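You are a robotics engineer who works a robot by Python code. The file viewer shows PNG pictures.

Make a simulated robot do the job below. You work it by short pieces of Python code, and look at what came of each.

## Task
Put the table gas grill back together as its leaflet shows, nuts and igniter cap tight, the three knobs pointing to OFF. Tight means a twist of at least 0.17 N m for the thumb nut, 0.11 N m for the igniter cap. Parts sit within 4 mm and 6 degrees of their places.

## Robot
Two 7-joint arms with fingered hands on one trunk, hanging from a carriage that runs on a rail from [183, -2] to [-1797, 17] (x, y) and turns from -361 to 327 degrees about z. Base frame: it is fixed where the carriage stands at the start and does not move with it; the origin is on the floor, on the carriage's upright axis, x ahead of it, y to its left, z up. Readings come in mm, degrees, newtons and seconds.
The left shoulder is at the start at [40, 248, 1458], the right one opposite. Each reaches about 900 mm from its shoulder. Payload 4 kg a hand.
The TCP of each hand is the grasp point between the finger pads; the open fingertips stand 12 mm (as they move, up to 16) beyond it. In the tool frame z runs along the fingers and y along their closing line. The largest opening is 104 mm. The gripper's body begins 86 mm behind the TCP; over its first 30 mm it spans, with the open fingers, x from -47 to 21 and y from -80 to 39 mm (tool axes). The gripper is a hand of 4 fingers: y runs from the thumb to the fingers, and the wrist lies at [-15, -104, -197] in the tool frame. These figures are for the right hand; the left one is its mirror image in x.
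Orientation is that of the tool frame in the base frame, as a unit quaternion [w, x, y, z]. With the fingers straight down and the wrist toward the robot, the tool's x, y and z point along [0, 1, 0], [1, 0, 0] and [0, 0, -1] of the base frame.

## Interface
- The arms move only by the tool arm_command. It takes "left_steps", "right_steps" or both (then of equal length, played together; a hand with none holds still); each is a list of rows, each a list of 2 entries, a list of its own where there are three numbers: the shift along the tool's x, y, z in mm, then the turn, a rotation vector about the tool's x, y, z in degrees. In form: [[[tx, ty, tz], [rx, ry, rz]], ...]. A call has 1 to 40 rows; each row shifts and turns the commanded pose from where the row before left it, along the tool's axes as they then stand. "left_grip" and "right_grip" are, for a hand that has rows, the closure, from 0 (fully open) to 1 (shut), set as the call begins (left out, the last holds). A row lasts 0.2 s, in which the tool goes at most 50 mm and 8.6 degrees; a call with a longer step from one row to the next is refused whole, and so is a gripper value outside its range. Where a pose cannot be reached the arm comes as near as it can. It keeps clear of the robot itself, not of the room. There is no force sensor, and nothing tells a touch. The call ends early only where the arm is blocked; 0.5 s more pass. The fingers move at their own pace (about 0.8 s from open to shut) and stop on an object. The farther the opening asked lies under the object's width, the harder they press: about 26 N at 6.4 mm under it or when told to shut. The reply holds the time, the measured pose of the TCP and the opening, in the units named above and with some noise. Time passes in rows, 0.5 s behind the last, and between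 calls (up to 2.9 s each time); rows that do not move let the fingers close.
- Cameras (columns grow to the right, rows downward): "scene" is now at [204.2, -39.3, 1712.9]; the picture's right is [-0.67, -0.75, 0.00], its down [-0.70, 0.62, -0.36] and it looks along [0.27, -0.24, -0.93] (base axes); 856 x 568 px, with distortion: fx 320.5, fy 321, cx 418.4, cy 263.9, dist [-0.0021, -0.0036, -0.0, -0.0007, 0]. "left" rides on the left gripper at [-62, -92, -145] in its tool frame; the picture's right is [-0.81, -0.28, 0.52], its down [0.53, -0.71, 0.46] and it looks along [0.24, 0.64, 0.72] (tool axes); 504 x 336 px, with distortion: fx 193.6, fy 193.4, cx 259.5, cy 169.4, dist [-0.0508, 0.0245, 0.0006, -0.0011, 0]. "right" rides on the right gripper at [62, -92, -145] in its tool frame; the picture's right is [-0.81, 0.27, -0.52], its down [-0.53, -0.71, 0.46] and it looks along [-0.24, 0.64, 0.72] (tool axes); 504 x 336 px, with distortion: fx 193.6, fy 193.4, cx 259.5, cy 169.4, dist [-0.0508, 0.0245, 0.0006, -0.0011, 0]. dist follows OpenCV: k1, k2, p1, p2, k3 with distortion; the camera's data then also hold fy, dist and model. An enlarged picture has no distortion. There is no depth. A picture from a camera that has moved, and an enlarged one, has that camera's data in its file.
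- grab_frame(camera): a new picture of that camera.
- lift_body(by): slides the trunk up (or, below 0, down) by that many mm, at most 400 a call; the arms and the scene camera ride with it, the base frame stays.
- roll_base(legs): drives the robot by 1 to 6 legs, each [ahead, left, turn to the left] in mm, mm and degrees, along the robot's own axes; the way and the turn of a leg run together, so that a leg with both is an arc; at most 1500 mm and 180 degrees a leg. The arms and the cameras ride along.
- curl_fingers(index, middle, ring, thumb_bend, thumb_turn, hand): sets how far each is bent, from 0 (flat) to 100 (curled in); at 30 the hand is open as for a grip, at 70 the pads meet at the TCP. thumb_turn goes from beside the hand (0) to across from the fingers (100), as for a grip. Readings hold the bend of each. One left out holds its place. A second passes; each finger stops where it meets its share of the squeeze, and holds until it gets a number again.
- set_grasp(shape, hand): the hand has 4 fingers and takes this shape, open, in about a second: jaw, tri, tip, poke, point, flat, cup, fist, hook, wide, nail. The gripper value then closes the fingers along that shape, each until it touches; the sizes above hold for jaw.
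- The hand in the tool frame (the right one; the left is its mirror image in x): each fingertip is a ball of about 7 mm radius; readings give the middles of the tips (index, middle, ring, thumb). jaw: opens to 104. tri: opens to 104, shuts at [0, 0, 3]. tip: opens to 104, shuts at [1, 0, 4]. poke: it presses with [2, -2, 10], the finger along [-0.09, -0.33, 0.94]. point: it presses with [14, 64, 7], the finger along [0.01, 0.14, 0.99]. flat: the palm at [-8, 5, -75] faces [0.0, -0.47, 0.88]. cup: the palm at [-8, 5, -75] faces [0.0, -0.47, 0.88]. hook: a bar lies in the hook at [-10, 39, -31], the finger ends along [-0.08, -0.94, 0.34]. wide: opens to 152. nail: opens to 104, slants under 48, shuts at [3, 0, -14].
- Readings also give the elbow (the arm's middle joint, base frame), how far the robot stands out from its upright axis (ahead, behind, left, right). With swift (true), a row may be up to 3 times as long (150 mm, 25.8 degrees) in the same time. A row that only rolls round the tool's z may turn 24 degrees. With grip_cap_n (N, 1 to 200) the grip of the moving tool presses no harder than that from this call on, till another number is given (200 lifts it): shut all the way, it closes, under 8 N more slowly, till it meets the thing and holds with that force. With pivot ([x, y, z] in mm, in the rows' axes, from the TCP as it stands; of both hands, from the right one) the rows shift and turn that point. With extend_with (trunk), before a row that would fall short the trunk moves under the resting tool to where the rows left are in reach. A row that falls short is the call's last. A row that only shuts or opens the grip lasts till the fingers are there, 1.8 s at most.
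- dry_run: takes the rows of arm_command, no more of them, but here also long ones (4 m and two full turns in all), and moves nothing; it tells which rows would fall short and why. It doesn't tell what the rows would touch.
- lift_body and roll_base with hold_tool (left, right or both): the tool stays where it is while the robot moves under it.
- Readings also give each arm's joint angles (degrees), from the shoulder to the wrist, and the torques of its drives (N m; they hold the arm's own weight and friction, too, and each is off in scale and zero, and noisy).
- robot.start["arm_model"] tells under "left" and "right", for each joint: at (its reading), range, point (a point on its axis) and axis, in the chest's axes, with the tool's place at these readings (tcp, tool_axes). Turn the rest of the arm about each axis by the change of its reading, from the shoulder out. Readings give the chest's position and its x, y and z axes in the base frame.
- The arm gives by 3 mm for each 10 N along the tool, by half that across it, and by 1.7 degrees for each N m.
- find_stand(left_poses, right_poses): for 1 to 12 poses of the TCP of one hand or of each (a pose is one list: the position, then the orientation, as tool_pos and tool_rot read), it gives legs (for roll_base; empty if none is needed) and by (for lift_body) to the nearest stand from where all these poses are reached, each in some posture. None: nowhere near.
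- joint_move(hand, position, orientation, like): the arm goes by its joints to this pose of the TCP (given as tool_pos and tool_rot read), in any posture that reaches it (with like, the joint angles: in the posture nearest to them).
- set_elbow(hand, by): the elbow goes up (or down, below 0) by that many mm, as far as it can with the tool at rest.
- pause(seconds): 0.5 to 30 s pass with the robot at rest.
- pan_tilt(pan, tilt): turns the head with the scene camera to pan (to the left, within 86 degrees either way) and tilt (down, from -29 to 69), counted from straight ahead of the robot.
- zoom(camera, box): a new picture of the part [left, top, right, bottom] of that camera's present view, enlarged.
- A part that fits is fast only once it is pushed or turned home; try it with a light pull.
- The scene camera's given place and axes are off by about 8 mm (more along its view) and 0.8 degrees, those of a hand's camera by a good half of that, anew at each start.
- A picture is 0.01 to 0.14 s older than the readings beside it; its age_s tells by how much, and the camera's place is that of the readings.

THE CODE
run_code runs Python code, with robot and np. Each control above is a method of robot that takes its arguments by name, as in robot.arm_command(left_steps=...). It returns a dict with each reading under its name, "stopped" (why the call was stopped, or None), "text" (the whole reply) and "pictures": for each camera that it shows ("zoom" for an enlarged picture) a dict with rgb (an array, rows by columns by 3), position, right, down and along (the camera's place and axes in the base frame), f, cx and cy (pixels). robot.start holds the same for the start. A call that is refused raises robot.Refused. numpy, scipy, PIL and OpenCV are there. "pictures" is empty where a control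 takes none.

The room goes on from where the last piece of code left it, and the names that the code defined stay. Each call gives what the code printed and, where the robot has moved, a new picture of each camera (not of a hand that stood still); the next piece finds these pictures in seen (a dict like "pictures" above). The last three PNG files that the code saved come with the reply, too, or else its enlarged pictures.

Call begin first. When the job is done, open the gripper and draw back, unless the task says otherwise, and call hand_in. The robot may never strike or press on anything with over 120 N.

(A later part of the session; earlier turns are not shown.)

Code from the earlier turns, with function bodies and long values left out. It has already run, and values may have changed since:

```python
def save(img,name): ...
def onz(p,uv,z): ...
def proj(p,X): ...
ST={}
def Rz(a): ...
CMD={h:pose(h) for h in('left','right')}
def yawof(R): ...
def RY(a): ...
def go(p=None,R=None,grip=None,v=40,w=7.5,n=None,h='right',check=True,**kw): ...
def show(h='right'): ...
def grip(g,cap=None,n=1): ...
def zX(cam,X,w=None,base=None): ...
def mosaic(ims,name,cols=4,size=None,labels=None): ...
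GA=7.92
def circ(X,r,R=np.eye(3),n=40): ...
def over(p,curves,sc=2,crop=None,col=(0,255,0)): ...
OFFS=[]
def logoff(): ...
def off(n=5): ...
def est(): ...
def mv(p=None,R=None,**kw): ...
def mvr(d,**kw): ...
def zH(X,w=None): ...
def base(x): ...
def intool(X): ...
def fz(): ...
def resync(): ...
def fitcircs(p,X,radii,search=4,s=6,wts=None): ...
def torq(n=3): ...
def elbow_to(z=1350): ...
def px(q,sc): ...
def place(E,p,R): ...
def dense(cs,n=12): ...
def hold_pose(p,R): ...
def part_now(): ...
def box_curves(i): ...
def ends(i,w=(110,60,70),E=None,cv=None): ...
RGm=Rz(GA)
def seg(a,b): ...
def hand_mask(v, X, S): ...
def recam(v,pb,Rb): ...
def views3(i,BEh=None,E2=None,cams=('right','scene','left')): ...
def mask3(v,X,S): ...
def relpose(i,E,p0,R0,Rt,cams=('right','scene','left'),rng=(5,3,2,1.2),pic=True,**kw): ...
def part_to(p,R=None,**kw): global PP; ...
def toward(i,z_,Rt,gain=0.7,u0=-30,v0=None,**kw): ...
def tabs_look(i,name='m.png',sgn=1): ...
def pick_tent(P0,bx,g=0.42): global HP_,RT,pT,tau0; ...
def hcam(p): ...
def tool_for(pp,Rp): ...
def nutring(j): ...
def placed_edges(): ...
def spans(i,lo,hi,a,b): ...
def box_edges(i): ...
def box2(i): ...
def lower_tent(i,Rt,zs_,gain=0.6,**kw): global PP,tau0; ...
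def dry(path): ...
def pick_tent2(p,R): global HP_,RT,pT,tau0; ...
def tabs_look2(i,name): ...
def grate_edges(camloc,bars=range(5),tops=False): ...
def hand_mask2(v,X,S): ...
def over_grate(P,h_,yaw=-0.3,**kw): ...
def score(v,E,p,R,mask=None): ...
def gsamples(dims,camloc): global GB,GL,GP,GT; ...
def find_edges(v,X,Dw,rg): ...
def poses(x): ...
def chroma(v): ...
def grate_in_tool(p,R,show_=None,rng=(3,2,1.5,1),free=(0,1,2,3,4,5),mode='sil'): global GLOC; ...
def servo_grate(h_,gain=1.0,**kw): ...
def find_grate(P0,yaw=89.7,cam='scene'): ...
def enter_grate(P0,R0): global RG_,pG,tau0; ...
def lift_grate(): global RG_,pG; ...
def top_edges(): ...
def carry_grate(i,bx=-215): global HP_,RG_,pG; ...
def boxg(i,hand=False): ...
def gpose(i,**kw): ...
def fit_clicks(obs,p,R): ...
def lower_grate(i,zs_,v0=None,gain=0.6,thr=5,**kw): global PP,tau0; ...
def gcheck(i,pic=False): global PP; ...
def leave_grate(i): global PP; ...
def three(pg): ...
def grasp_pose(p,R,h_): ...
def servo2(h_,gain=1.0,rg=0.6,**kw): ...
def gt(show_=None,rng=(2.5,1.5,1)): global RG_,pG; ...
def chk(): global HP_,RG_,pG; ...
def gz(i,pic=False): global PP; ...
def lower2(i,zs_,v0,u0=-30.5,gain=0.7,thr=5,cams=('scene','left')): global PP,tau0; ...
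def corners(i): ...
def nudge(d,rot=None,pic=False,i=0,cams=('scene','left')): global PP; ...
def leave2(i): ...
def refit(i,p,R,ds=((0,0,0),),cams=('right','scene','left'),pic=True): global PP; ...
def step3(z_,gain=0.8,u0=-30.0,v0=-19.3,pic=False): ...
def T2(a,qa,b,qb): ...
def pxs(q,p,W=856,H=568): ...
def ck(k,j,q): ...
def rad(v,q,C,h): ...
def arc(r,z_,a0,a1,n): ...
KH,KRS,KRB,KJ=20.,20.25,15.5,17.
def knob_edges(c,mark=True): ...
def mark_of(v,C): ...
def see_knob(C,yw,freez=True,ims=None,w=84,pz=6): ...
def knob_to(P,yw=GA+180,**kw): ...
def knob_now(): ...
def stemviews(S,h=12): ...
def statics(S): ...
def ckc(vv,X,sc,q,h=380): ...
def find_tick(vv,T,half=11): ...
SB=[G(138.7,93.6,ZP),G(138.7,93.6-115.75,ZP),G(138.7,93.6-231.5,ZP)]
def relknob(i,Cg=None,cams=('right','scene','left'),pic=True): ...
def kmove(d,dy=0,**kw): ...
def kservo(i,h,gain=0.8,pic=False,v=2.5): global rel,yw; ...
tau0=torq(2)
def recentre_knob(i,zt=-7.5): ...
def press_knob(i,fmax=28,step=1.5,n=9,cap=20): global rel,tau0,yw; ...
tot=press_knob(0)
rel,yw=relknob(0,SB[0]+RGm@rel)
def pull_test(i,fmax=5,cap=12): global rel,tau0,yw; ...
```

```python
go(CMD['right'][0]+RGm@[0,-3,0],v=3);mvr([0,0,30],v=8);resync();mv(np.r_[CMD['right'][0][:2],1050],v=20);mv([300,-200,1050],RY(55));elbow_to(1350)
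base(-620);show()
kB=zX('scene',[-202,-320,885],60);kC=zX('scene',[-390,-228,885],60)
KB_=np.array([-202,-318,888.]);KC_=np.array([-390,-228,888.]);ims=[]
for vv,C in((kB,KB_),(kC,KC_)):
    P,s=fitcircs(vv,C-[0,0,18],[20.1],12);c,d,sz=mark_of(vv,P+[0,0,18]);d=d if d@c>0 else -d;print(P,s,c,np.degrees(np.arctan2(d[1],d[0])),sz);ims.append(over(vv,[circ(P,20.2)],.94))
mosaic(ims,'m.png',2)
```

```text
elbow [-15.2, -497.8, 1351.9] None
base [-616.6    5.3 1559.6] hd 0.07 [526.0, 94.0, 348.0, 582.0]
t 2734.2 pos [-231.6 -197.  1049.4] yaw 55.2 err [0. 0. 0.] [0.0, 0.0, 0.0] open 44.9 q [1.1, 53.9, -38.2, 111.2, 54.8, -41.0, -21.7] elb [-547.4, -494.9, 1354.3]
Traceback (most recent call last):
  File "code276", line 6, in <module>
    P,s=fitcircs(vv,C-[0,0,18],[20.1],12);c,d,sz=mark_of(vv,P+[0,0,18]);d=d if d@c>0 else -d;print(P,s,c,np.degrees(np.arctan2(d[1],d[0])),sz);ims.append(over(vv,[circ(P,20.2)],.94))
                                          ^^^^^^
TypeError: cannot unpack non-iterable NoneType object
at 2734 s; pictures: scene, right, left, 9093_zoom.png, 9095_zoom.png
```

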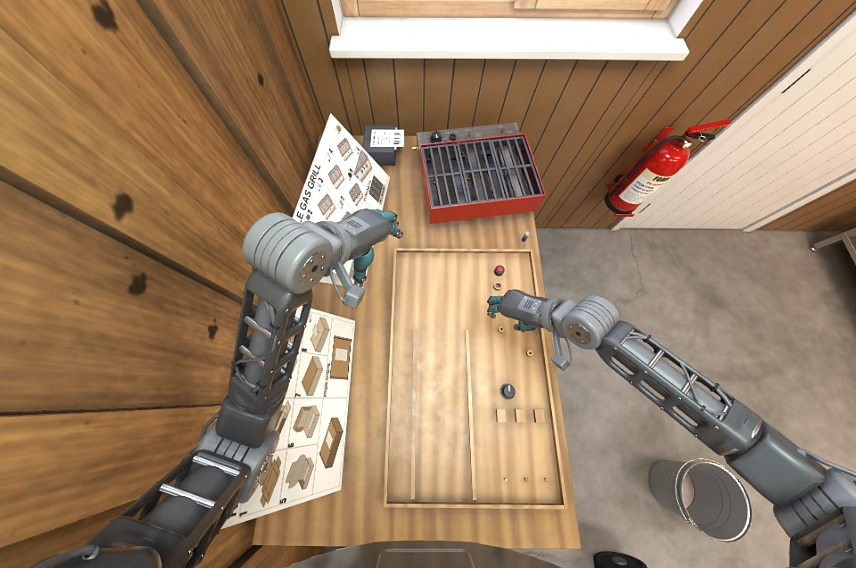

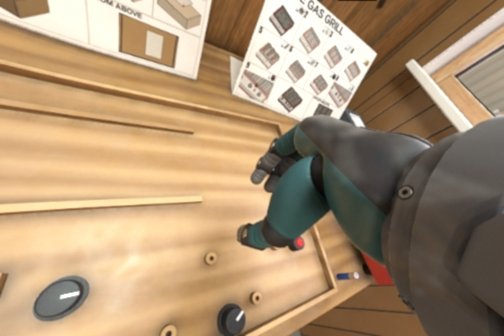

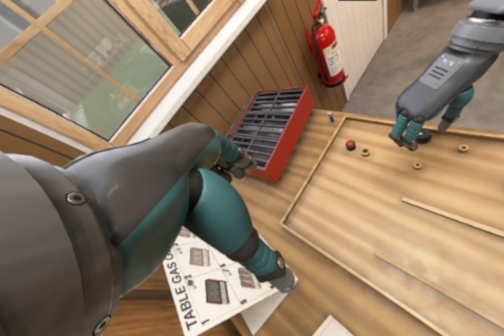

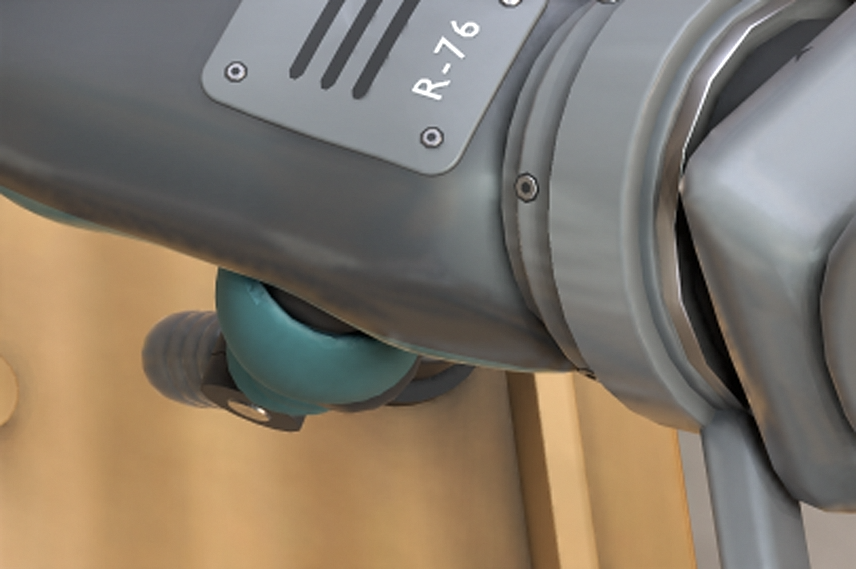

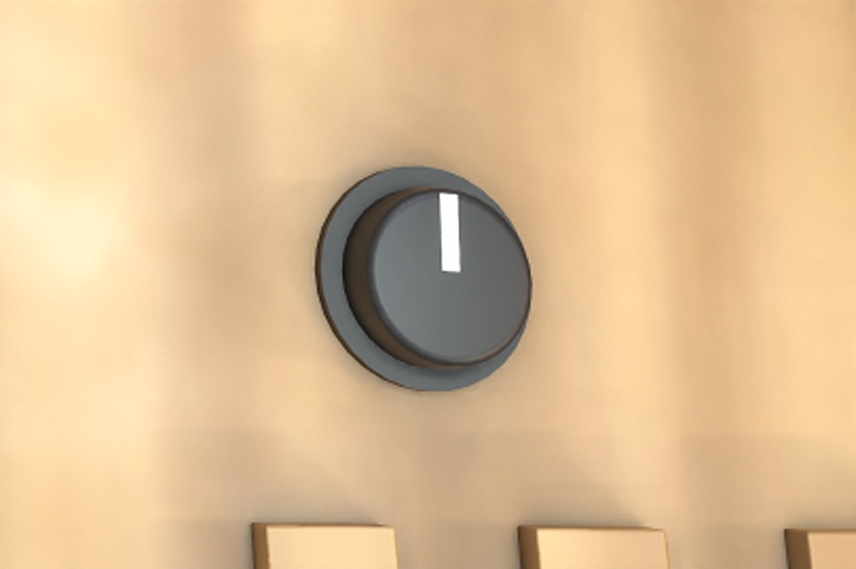

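```python
def see_mark(C,yw,ims=None):
    vv=zH(C-[0,0,8],84);m=mark_of(vv,C);assert m is not None,'no mark'
    c,d,sz=m;d=d if d@Rz(yw)[:2,0]>0 else -d;yw=np.degrees(np.arctan2(d[1],d[0]));C=C+np.r_[c-7.6*d,0]
    if ims is not None: ims.append(over(vv,[circ(C-[0,0,21],KRS),circ(C-[0,0,1],15.2)],1.2,(C-[0,0,8],200)))
    print('  knob',C,'yaw %.1f'%yw,'mark',np.round(sz,1).tolist(),'in tool',intool(C));return C,yw
KG=np.array([0.4,0.0,-7.0])
def around_knob(C,yw,hy,hs=(70,40,20,9,2,-3),g=0.56,ims=None):
    global tau0
    R=RY(hy);grip(g,n=1)
    for h in hs:
        mv(C+[0,0,h]-R@[KG[0],KG[1],0]-off()[0],R,v=25 if h>=40 else 6)
        if h>=20: logoff();tau0=torq(1)
        C,yw=see_mark(C,yw,ims if h in(20,hs[-1]) else None)
        if h<20 and fz()[2]>8: raise RuntimeError('touch')
    return C,yw
P,s=fitcircs(kC,KC_-[0,0,18],[20.1],12);KP=P+[0,0,18.3];print(KP)
mv([-380,-228,1000],RY(-20),w=6);ims=[];KP,KY=around_knob(KP,0,-20,ims=ims);see_knob(KP,KY,ims=ims);mosaic(ims,'m.png',3)
```

```text
[-388.8 -231.2  888.3]
  knob [-387.6 -233.4  888.3] yaw -4.0 mark [3.5, 13.9] in tool [-1.8  1.4 70.3]
  knob [-387.1 -233.2  888.3] yaw -4.0 mark [3.4, 13.8] in tool [ 1.   0.8 39.3]
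  knob [-385.7 -232.1  888.3] yaw -3.8 mark [3.4, 13.8] in tool [ 2.   0.9 19.7]
  knob [-386.1 -231.7  888.3] yaw -3.9 mark [3.4, 13.8] in tool [ 1.  -0.8  8.8]
  knob [-385.4 -232.3  888.3] yaw -3.7 mark [3.3, 13.7] in tool [0.4 0.6 1.6]
  knob [-386.5 -232.6  888.3] yaw -3.6 mark [3.2, 13.6] in tool [ 0.  -1.  -3.4]
  knob [-388.  -230.6  890.9] yaw 356.2 in tool [ 1.4 -3.2 -6. ] mark
at 2743 s; pictures: scene, right, m.png
```

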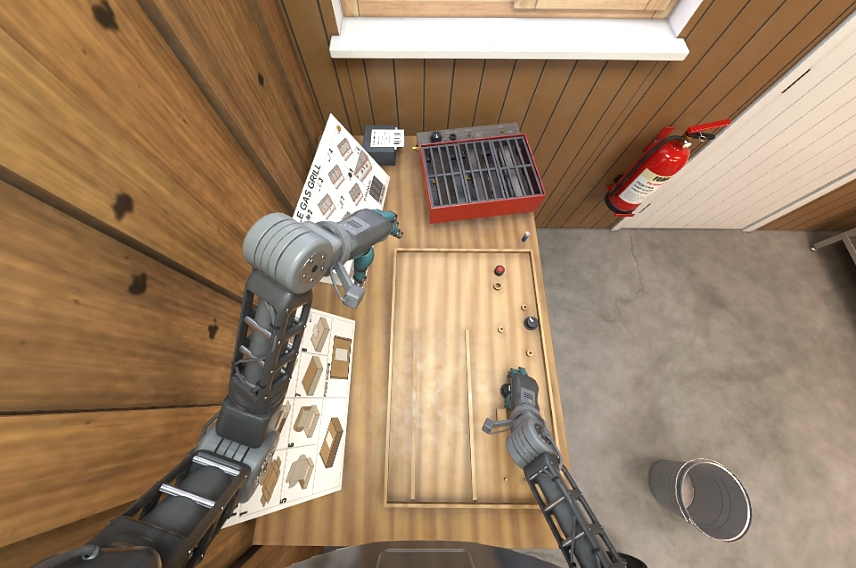

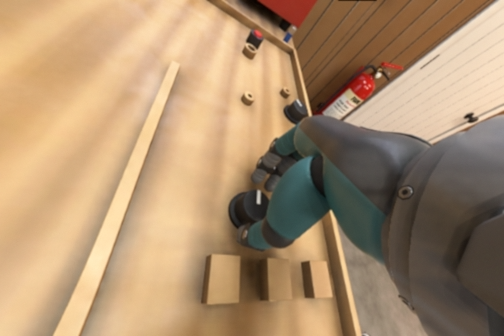

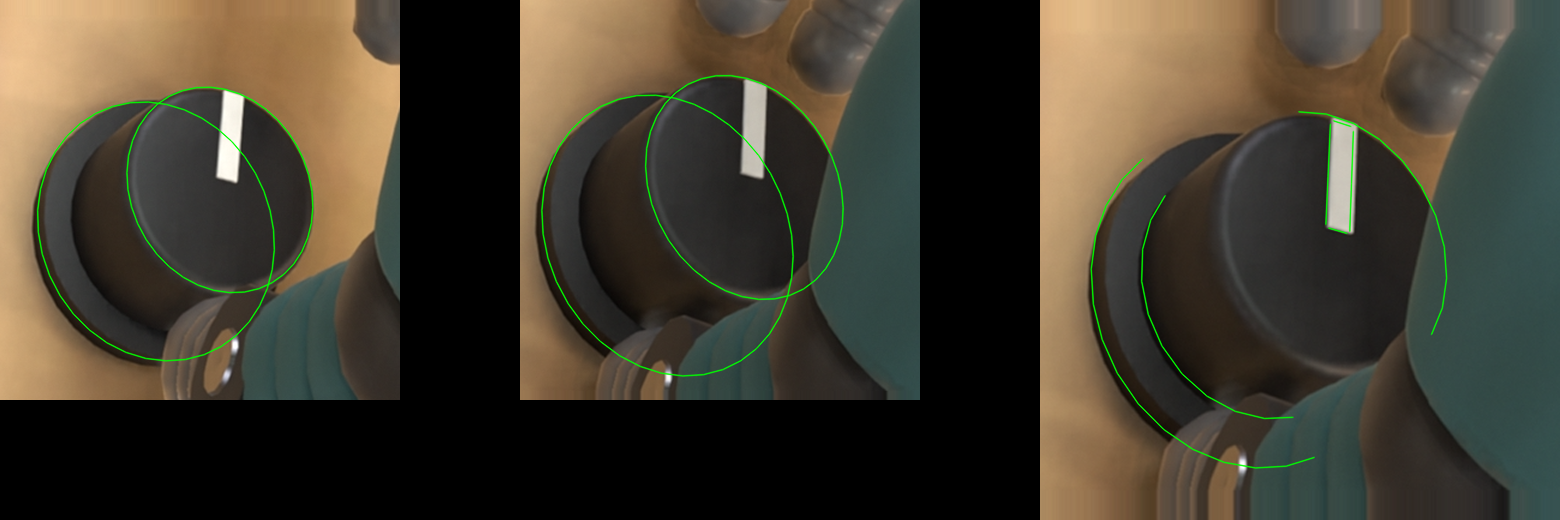

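```python
KZ=889.7;KP,KY=see_mark(np.r_[KP[:2],KZ],KY)
def settle_on(KP,KY,zt=-6):
    t=intool(KP);pc,Rc=CMD['right'];go(pc+Rc@(t-[0.4,0,zt]),v=3);logoff();return see_mark(KP,KY)
KP,KY=settle_on(KP,KY)
grip(1.0,cap=8,n=4);print(ST['right_opening'],ST['right_fingertips']);KP,KY=see_mark(KP,KY);KT=intool(KP);KYT=KY-yawof(est()[1]);pz=CMD['right'][0].copy();P0=KP.copy()
mvr([0,0,12],v=5);see_mark(*knob_now());knob_to(P0+[0,0,14],KY+100,w=7);logoff();print(ST['right_opening']);KP,KY=see_mark(*knob_now());tau0=torq(1)
for h in(5,1.5,0,-1):
    knob_to(P0+[0,0,h],KY,v=4);print(h,fz())
    if fz()[2]>3.5: break
grip(0.56,n=3);KP,KY=see_mark(np.r_[knob_now()[0][:2],KZ],KY);mvr([0,0,25],v=8);ims=[];KP,KY=see_mark(KP,KY,ims);mosaic(ims,'m.png')
```

```text
knob [-387.2 -231.7  889.7] yaw -3.6 mark [3.2, 13.4] in tool [ 0.6 -2.  -4.8]
  knob [-386.3 -232.1  889.7] yaw -3.6 mark [3.2, 13.5] in tool [ 0.4  0.9 -5.8]
24.2 [[7.7, 20.1, 4.4], [-9.6, 19.7, 4.2], [-24.7, -7.2, -61.4], [0.7, -21.1, 3.2]]
  knob [-386.2 -233.2  889.7] yaw -0.3 mark [2.7, 9.8] in tool [-0.6  1.4 -5.8]
  knob [-384.3 -232.9  901.8] yaw -3.9 mark [3.0, 12.8] in tool [ 0.1  2.9 -5.8]
23.0
  knob [-387.4 -231.3  903.7] yaw 96.7 mark [3.2, 13.2] in tool [ 0.3  3.  -5.8]
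5 [ 0.8  1.2 -2.9]
1.5 [ 0.3  0.5 -0.6]
0 [ 1.6  2.  -1.5]
-1 [0.2 1.  4.7]
  knob [-386.8 -230.5  889.7] yaw 90.3 mark [3.1, 13.3] in tool [ 0.7  3.6 -6.5]
  knob [-386.  -230.2  889.7] yaw 90.5 mark [3.4, 13.6] in tool [-0.1  4.2 18.4]
at 2755 s; pictures: scene, right, m.png
```

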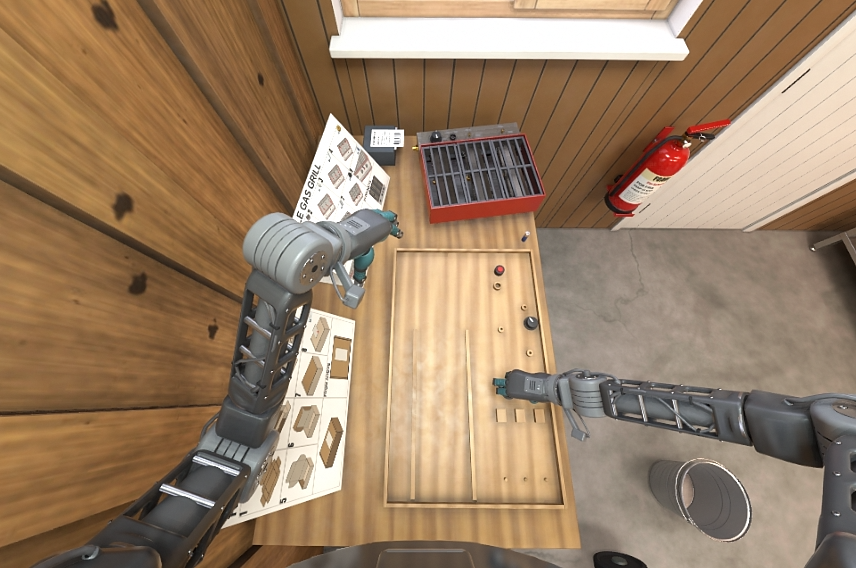

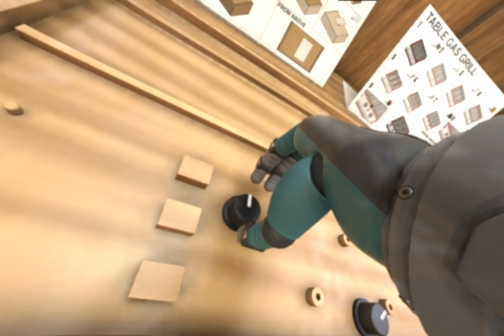

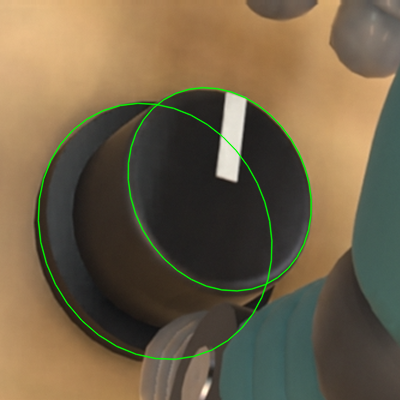

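```python
mvr([0,0,15],v=10);mv(R=RY(-22.5),w=7);ims=[];KP,KY=around_knob(KP,KY,-22.5,hs=(35,20,9,2,-3),ims=ims);KP,KY=settle_on(KP,KY,-6.5)
grip(1.0,cap=8,n=4);print(ST['right_opening'],ST['right_fingertips']);KP,KY=see_mark(KP,KY,ims);KT=intool(KP);KYT=KY-yawof(est()[1])
mvr([0,0,12],v=6);see_mark(*knob_now(),ims);assert ST['right_opening']>21
mv([-300,-230,1045],RY(30),v=30);mv([-230,-240,1045],RY(GA+180-KYT),v=30);base(-85);logoff();print(ST['right_opening']);see_mark(*knob_now(),ims)
print(dry([(SB[2]+[0,0,85],RY(GA+180-KYT)),(SB[2]+[0,0,5],RY(GA+180-KYT))]))
knob_to(SB[2]+[0,0,85],v=25);knob_to(SB[2]+[0,0,48],v=10);logoff();show();rel,yw=relknob(2)
```

```text
knob [-386.9 -234.7  889.7] yaw 90.4 mark [3.4, 13.9] in tool [-4.3  1.7 34.2]
  knob [-387.8 -233.4  889.7] yaw 90.7 mark [3.4, 13.8] in tool [ 1.5 -1.4 19.9]
  knob [-388.  -234.3  889.7] yaw 90.3 mark [3.3, 13.9] in tool [-0.3  0.   9. ]
  knob [-387.1 -233.9  889.7] yaw 90.5 mark [3.3, 13.7] in tool [1.3 0.4 1.8]
  knob [-387.4 -233.   889.7] yaw 90.4 mark [3.3, 13.7] in tool [ 1.3 -0.9 -2.9]
  knob [-386.6 -233.3  889.7] yaw 90.5 mark [3.2, 13.7] in tool [ 0.4  0.8 -6.4]
24.9 [[8.5, 19.3, 4.4], [-9.6, 19.8, 3.7], [-25.0, -6.7, -61.0], [0.0, -21.8, 3.5]]
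  knob [-386.1 -234.2  889.7] yaw 90.5 mark [3.2, 13.6] in tool [-0.1  1.6 -6.4]
  knob [-385.9 -234.3  901.9] yaw 90.0 mark [3.2, 13.5] in tool [-0.4  1.7 -6.4]
base [ -80.8    1.5 1560.1] hd -0.09 [526.0, 94.0, 348.0, 605.0]
24.3
  knob [ 306.7 -243.6 1052.6] yaw -172.7 mark [3.3, 13.7] in tool [-0.2  1.9 -6.4]
every row is in reach
right fingertips at the last pose, as now bent (base frame): [[442.0, -257.0, 950.0], [460.0, -260.0, 949.0], [469.0, -288.0, 1020.0], [440.0, -298.0, 951.0]]
t 2777.4 pos [ 444.4 -279.   990.4] yaw 74.9 err [-2.   0.4  0.2] [-0.23, 0.03, 0.1] open 24.6 q [36.4, 40.7, -59.9, 59.8, 101.6, -51.2, -82.8] elb [129.4, -439.2, 1355.5]
  rel [0.38, -0.87, 47.71] res [0.53, 0.44, 0.21] yaw err [-3.2, -1.9, -0.6] hand shift [[0.8, -1.3]]
at 2777 s; pictures: scene, right, left, m.png
```

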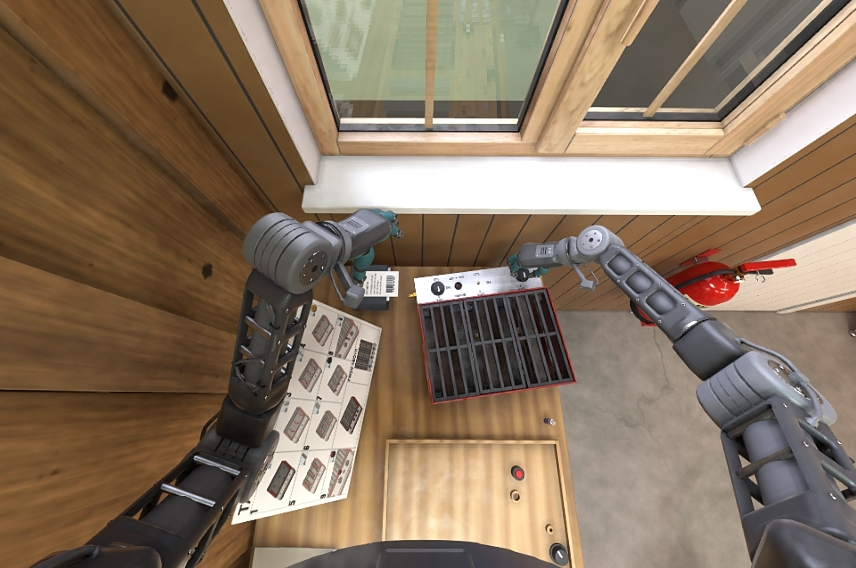

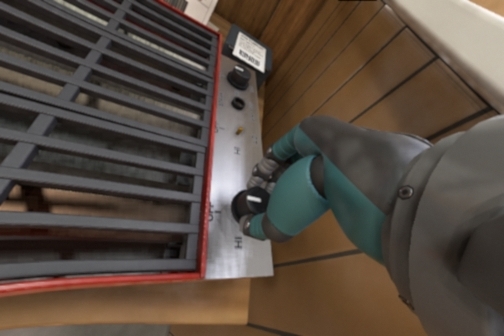

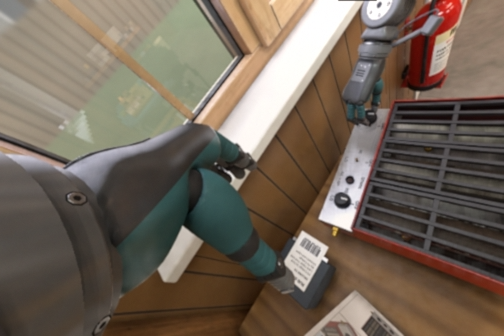

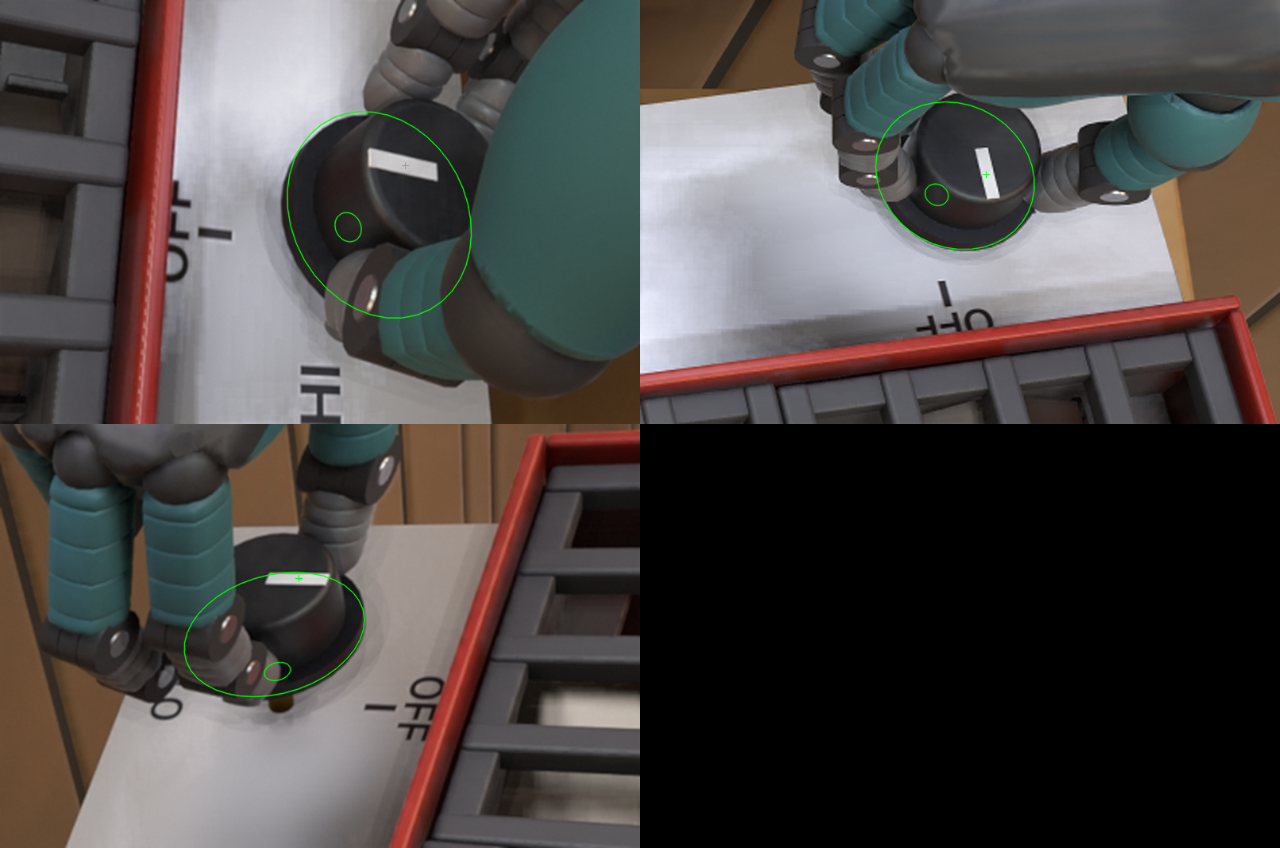

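```python
def kservo(i,h,gain=0.8,pic=False,v=2.5,tg=(-0.1,0.2)):
    global rel,yw
    d=np.array([(tg[0]-rel[0])*gain,(tg[1]-rel[1])*gain,h-rel[2]]);kmove(d,-yw*gain*0.7,v=v);f=RGm.T@fz();print('h',h,'force',f,ST['right_opening'],end='')
    rel,yw=relknob(i,SB[i]+RGm@(rel+d),pic=pic);return f
def fit_knob(i):
    global tau0
    tau0=torq(1);kservo(i,40,v=4);tau0=torq(1);kservo(i,37.5,0.6);tau0=torq(1)
    for h in(35,32.5,30,27.5,25.5,24):
        f=kservo(i,h,0.3,pic=True)
        if f[2]>6: break
fit_knob(2)
```

```text
h 40 force [-0.1 -0.8  0.9] 23.1  rel [0.31, -1.98, 40.0] res [0.47, 0.39, 0.2] yaw err [-1.4, -0.8, 0.5] hand shift [[1.8, -2.2]]
h 37.5 force [0.  0.1 1.4] 23.6  rel [0.02, 0.02, 37.69] res [0.41, 0.36, 0.11] yaw err [0.6, 1.8, 2.9] hand shift [[1.4, -1.7]]
h 35 force [ 0.1  0.8 -1.3] 23.6  rel [0.19, 0.61, 35.41] res [0.34, 0.3, 0.14] yaw err [0.2, 1.4, 2.7] hand shift [[1.8, -1.0]]
h 32.5 force [ 0.7  1.7 -0.4] 23.8  rel [0.65, 0.4, 32.22] res [0.34, 0.3, 0.15] yaw err [-0.8, 1.5, 3.4] hand shift [[1.9, -1.6]]
h 30 force [0.1 1.3 0.1] 23.8  rel [0.62, 0.5, 29.47] res [0.23, 0.25, 0.12] yaw err [-0.7, 1.1, 2.8] hand shift [[1.8, -1.6]]
h 27.5 force [ 1.7  0.6 -1. ] 23.8  rel [-0.26, 1.1, 27.38] res [0.22, 0.22, 0.13] yaw err [-1.3, -0.5, 0.9] hand shift [[2.1, -1.6]]
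h 25.5 force [ 1.5  1.8 -1.2] 23.8  rel [0.04, 0.83, 26.34] res [0.29, 0.23, 0.16] yaw err [-1.9, -0.4, 0.9] hand shift [[2.5, -1.0]]
h 24 force [0.8 1.5 1.5] 22.9  rel [0.23, 0.35, 23.93] res [0.39, 0.25, 0.25] yaw err [-1.1, -0.3, 1.1] hand shift [[2.8, -0.6]]
at 2782 s; pictures: scene, right, m.png
```

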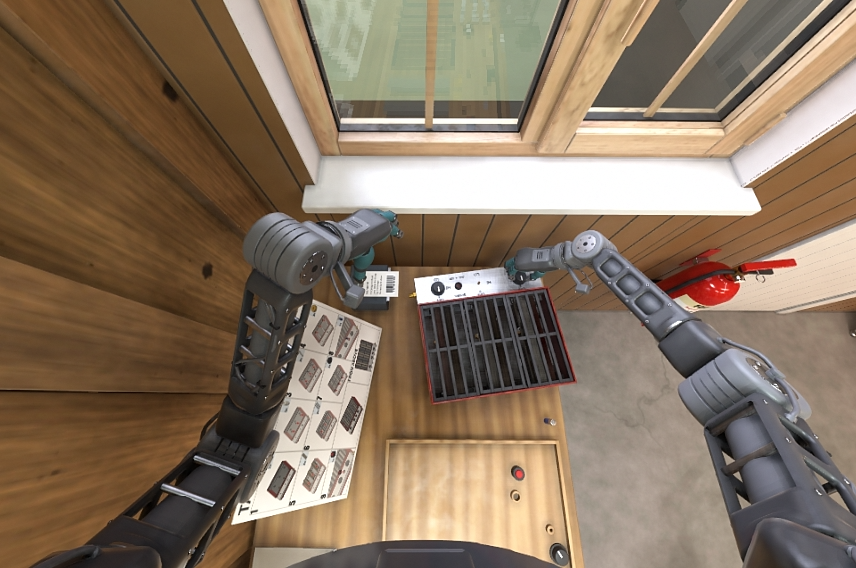

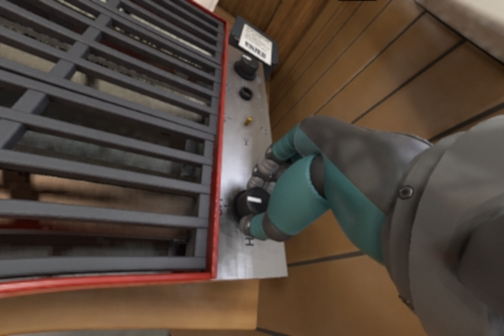

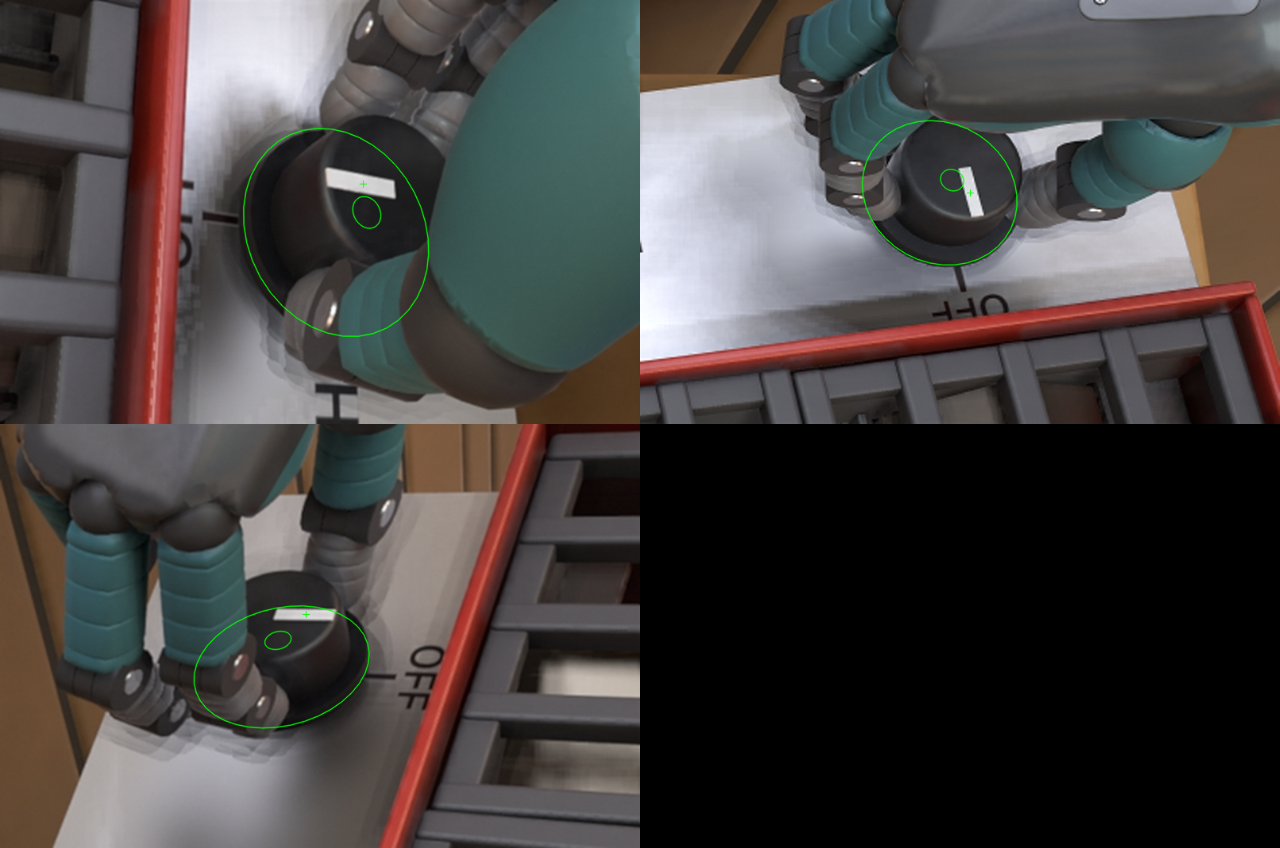

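```python
tot=press_knob(2,fmax=22,step=2,n=6)
go(CMD['right'][0]+[0,0,tot-1],v=4);grip(0.58,n=3);resync();logoff();print(intool(SB[2]+RGm@rel));rel,yw=relknob(2,SB[2]+RGm@rel,pic=False);pull_test(2)
```

```text
22.2 [ 1.   0.9 -1.2]
  rel [0.7, 1.06, 24.49] res [0.32, 0.24, 0.14] yaw err [-1.4, 0.8, 2.2] hand shift [[3.0, -0.7]]
down 2 force [-1.2  1.4  3.7] open 22.1 ez 1.7  rel [0.65, 1.09, 24.29] res [0.44, 0.29, 0.2] yaw err [-1.2, 0.5, 2.5] hand shift [[3.7, 0.2]]
down 4 force [-3.   0.8  9.4] open 22.1 ez 4.1  rel [0.63, 1.06, 24.18] res [0.5, 0.29, 0.25] yaw err [-1.2, 0.6, 2.4] hand shift [[4.0, 0.4]]
down 6 force [-4.1  1.7 12.4] open 22.2 ez 5.5  rel [0.6, 1.03, 24.13] res [0.56, 0.3, 0.29] yaw err [-1.2, 0.6, 2.3] hand shift [[4.2, 0.6]]
down 8 force [-8.7  2.3 19.3] open 22.7 ez 7.2  no tick in right
  rel [1.03, 0.72, 23.67] res [0.03, 0.03] yaw err [0.5, 2.2] hand shift []
down 10 force [-11.6   2.   25.8] open 23.2 ez 8.8  rel [0.62, 0.97, 24.02] res [0.64, 0.39, 0.26] yaw err [-1.9, 0.1, 1.6] hand shift [[3.6, 0.4]]
[-1.9  2.3 -8. ]
  rel [-0.14, 0.19, 24.1] res [0.19, 0.17, 0.14] yaw err [-0.7, -0.9, -0.4] hand shift [[1.8, -1.7]]
26.0 [[7.8, 19.0, 4.1], [-8.8, 20.2, 4.7], [-24.1, -6.5, -61.8], [0.1, -22.4, 3.2]] [-0.2  2.8  3.3]
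  rel [-0.18, 0.26, 24.1] res [0.34, 0.24, 0.21] yaw err [-0.9, -1.1, -0.4] hand shift [[2.1, -0.0]]
up 0.8 force [2.  2.1 1.8] open 24.0  rel [-0.18, 0.25, 24.09] res [0.3, 0.21, 0.25] yaw err [-0.7, -1.1, -0.3] hand shift [[2.0, -0.5]]
up 1.6 force [2.4 2.2 1.1] open 24.1  rel [-0.23, 0.23, 24.13] res [0.2, 0.2, 0.14] yaw err [-0.8, -1.0, -0.6] hand shift [[1.7, -0.8]]
up 2.4 force [ 4.8  2.4 -3. ] open 24.1  rel [-0.13, 0.25, 24.15] res [0.23, 0.21, 0.15] yaw err [-0.7, -1.0, -0.3] hand shift [[1.3, -1.0]]
up 3.2 force [ 5.2  3.4 -6.3] open 24.1  rel [-0.13, 0.25, 24.17] res [0.18, 0.19, 0.15] yaw err [-0.7, -1.1, -0.2] hand shift [[1.2, -1.2]]
  rel [-0.04, 0.14, 24.03] res [0.16, 0.16, 0.16] yaw err [-0.8, -1.0, -0.5] hand shift [[1.1, -1.8]]
at 2795 s; pictures: scene, right, m.png
```

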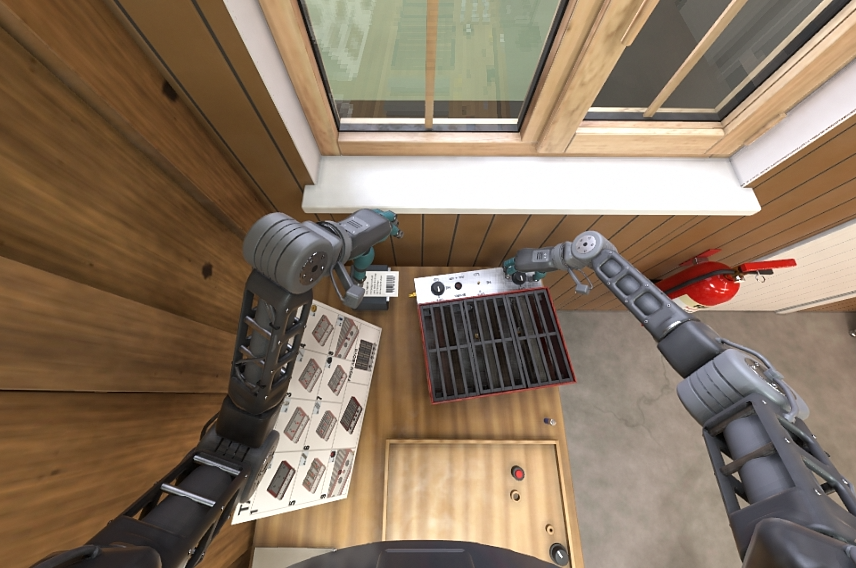

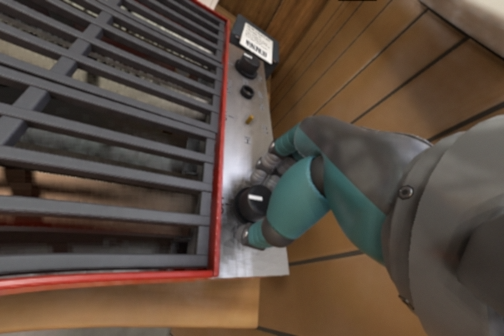

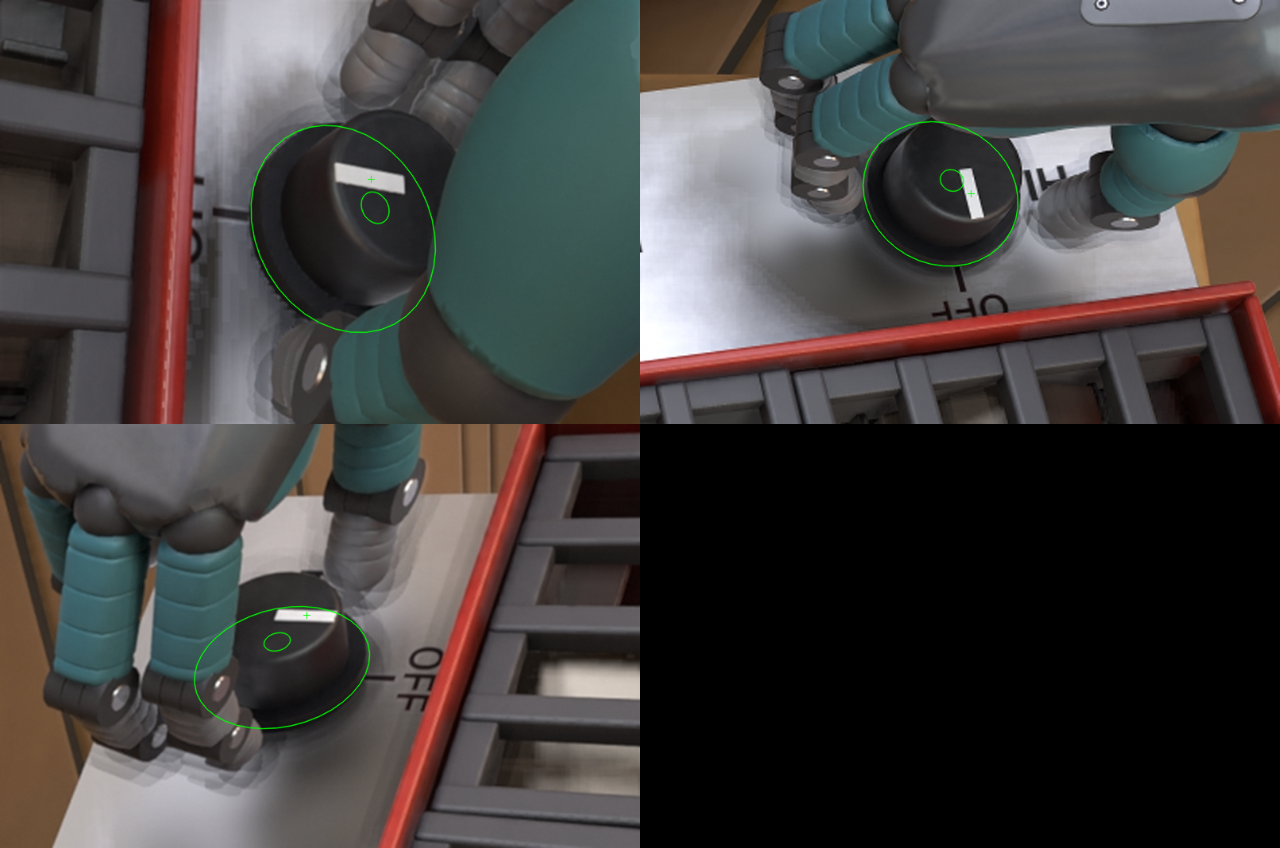

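```python
mvr([0,0,30],v=8);resync();mv(np.r_[CMD['right'][0][:2],1050],v=20);mv([270,-160,1050],RY(10),w=6);elbow_to(1350)
base(-560);show()
kB=zX('scene',[-202,-310,885],80);P,s=fitcircs(kB,np.array([-202,-312,870.5]),[20.1],14);KP=P+[0,0,19.2];m=mark_of(kB,KP);print(P,s,m)
hB=zH(KP,120)
mosaic([over(kB,[circ(P,20.2)],.94),over(hB,[circ(P,20.2)],1.6)],'m.png',2)
```

```text
base [-557.7    6.1 1560.2] hd 0.11 [526.0, 94.0, 348.0, 552.0]
t 2802.7 pos [-207.8 -155.  1051.2] yaw 10.1 err [0. 0. 0.] [0.0, 0.0, 0.0] open 43.5 q [-3.3, 47.8, -48.5, 122.7, -3.7, -58.5, 57.1] elb [-512.2, -466.9, 1323.9]
[-212.1 -325.2  870.5] 1.7665804508188394 (array([-2.5, 15.8]), array([-0.9, -0.4]), array([3.2, 8. ]))
at 2803 s; pictures: scene, right, left, m.png
```

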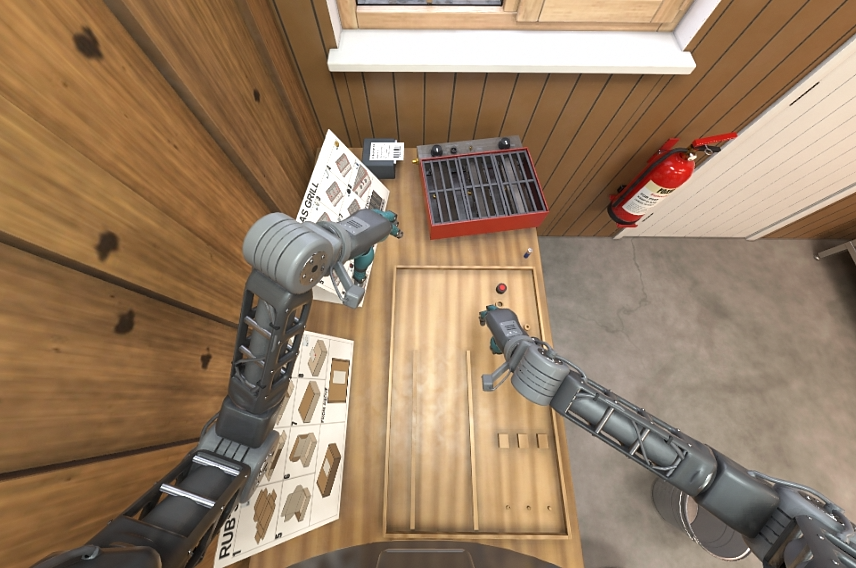

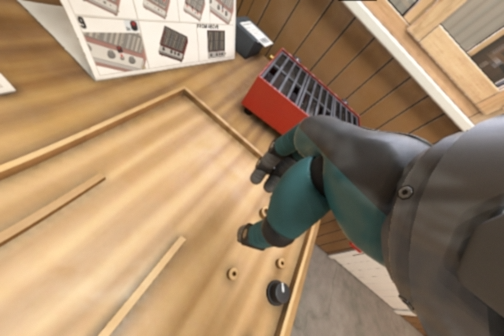

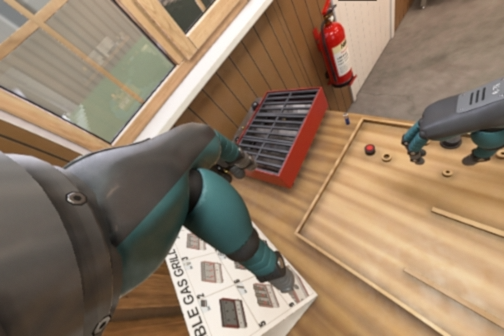

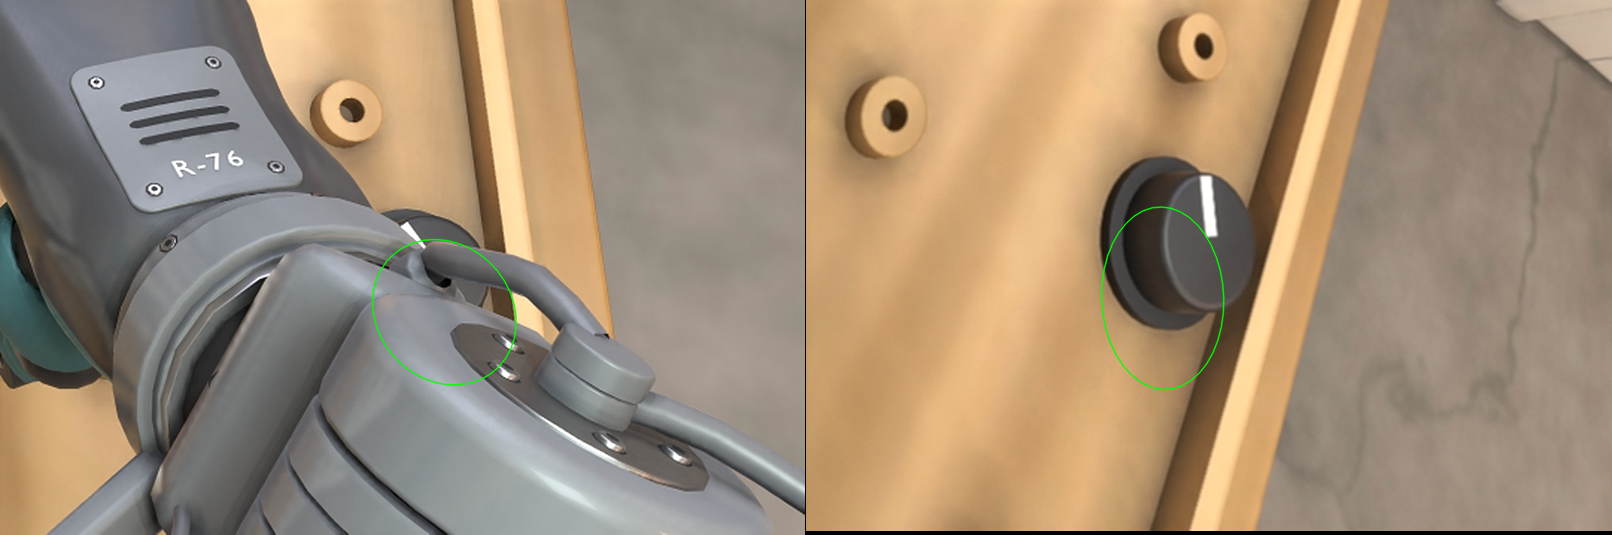

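```python
KP=onz(hB,px((1211-806,238),1.6),KZ);print(KP)
mv([KP[0],KP[1],990],RY(0));ims=[];KP,KY=around_knob(KP,22,0,hs=(70,40,22),g=0.59,ims=ims)
vv=zH(KP,170);print('wall',onz(vv,proj(vv,[KP[0],-338.5,885]),885));save(over(vv,[circ(KP-[0,0,22],KRS),np.array([[-260,-338.5,885],[-140,-338.5,885]])],2.4),'m.png');print(ST['right_fingertips'])
```

```text
[-199.6 -321.   889.7]
  knob [-201.7 -318.2  889.7] yaw 31.7 mark [3.4, 13.6] in tool [ 3.5 -1.8 70.1]
  knob [-199.8 -317.7  889.7] yaw 31.7 mark [3.5, 13.7] in tool [ 1.3  3.  39.8]
  knob [-202.  -318.3  889.7] yaw 31.9 mark [3.4, 13.6] in tool [-0.6 -1.9 21.8]
wall [-202.  -338.5  885. ]
[[8.0, 28.2, 4.1], [-9.4, 27.6, 4.9], [-24.9, -7.4, -56.4], [-0.5, -29.7, 2.9]]
at 2809 s; pictures: scene, right, m.png
```

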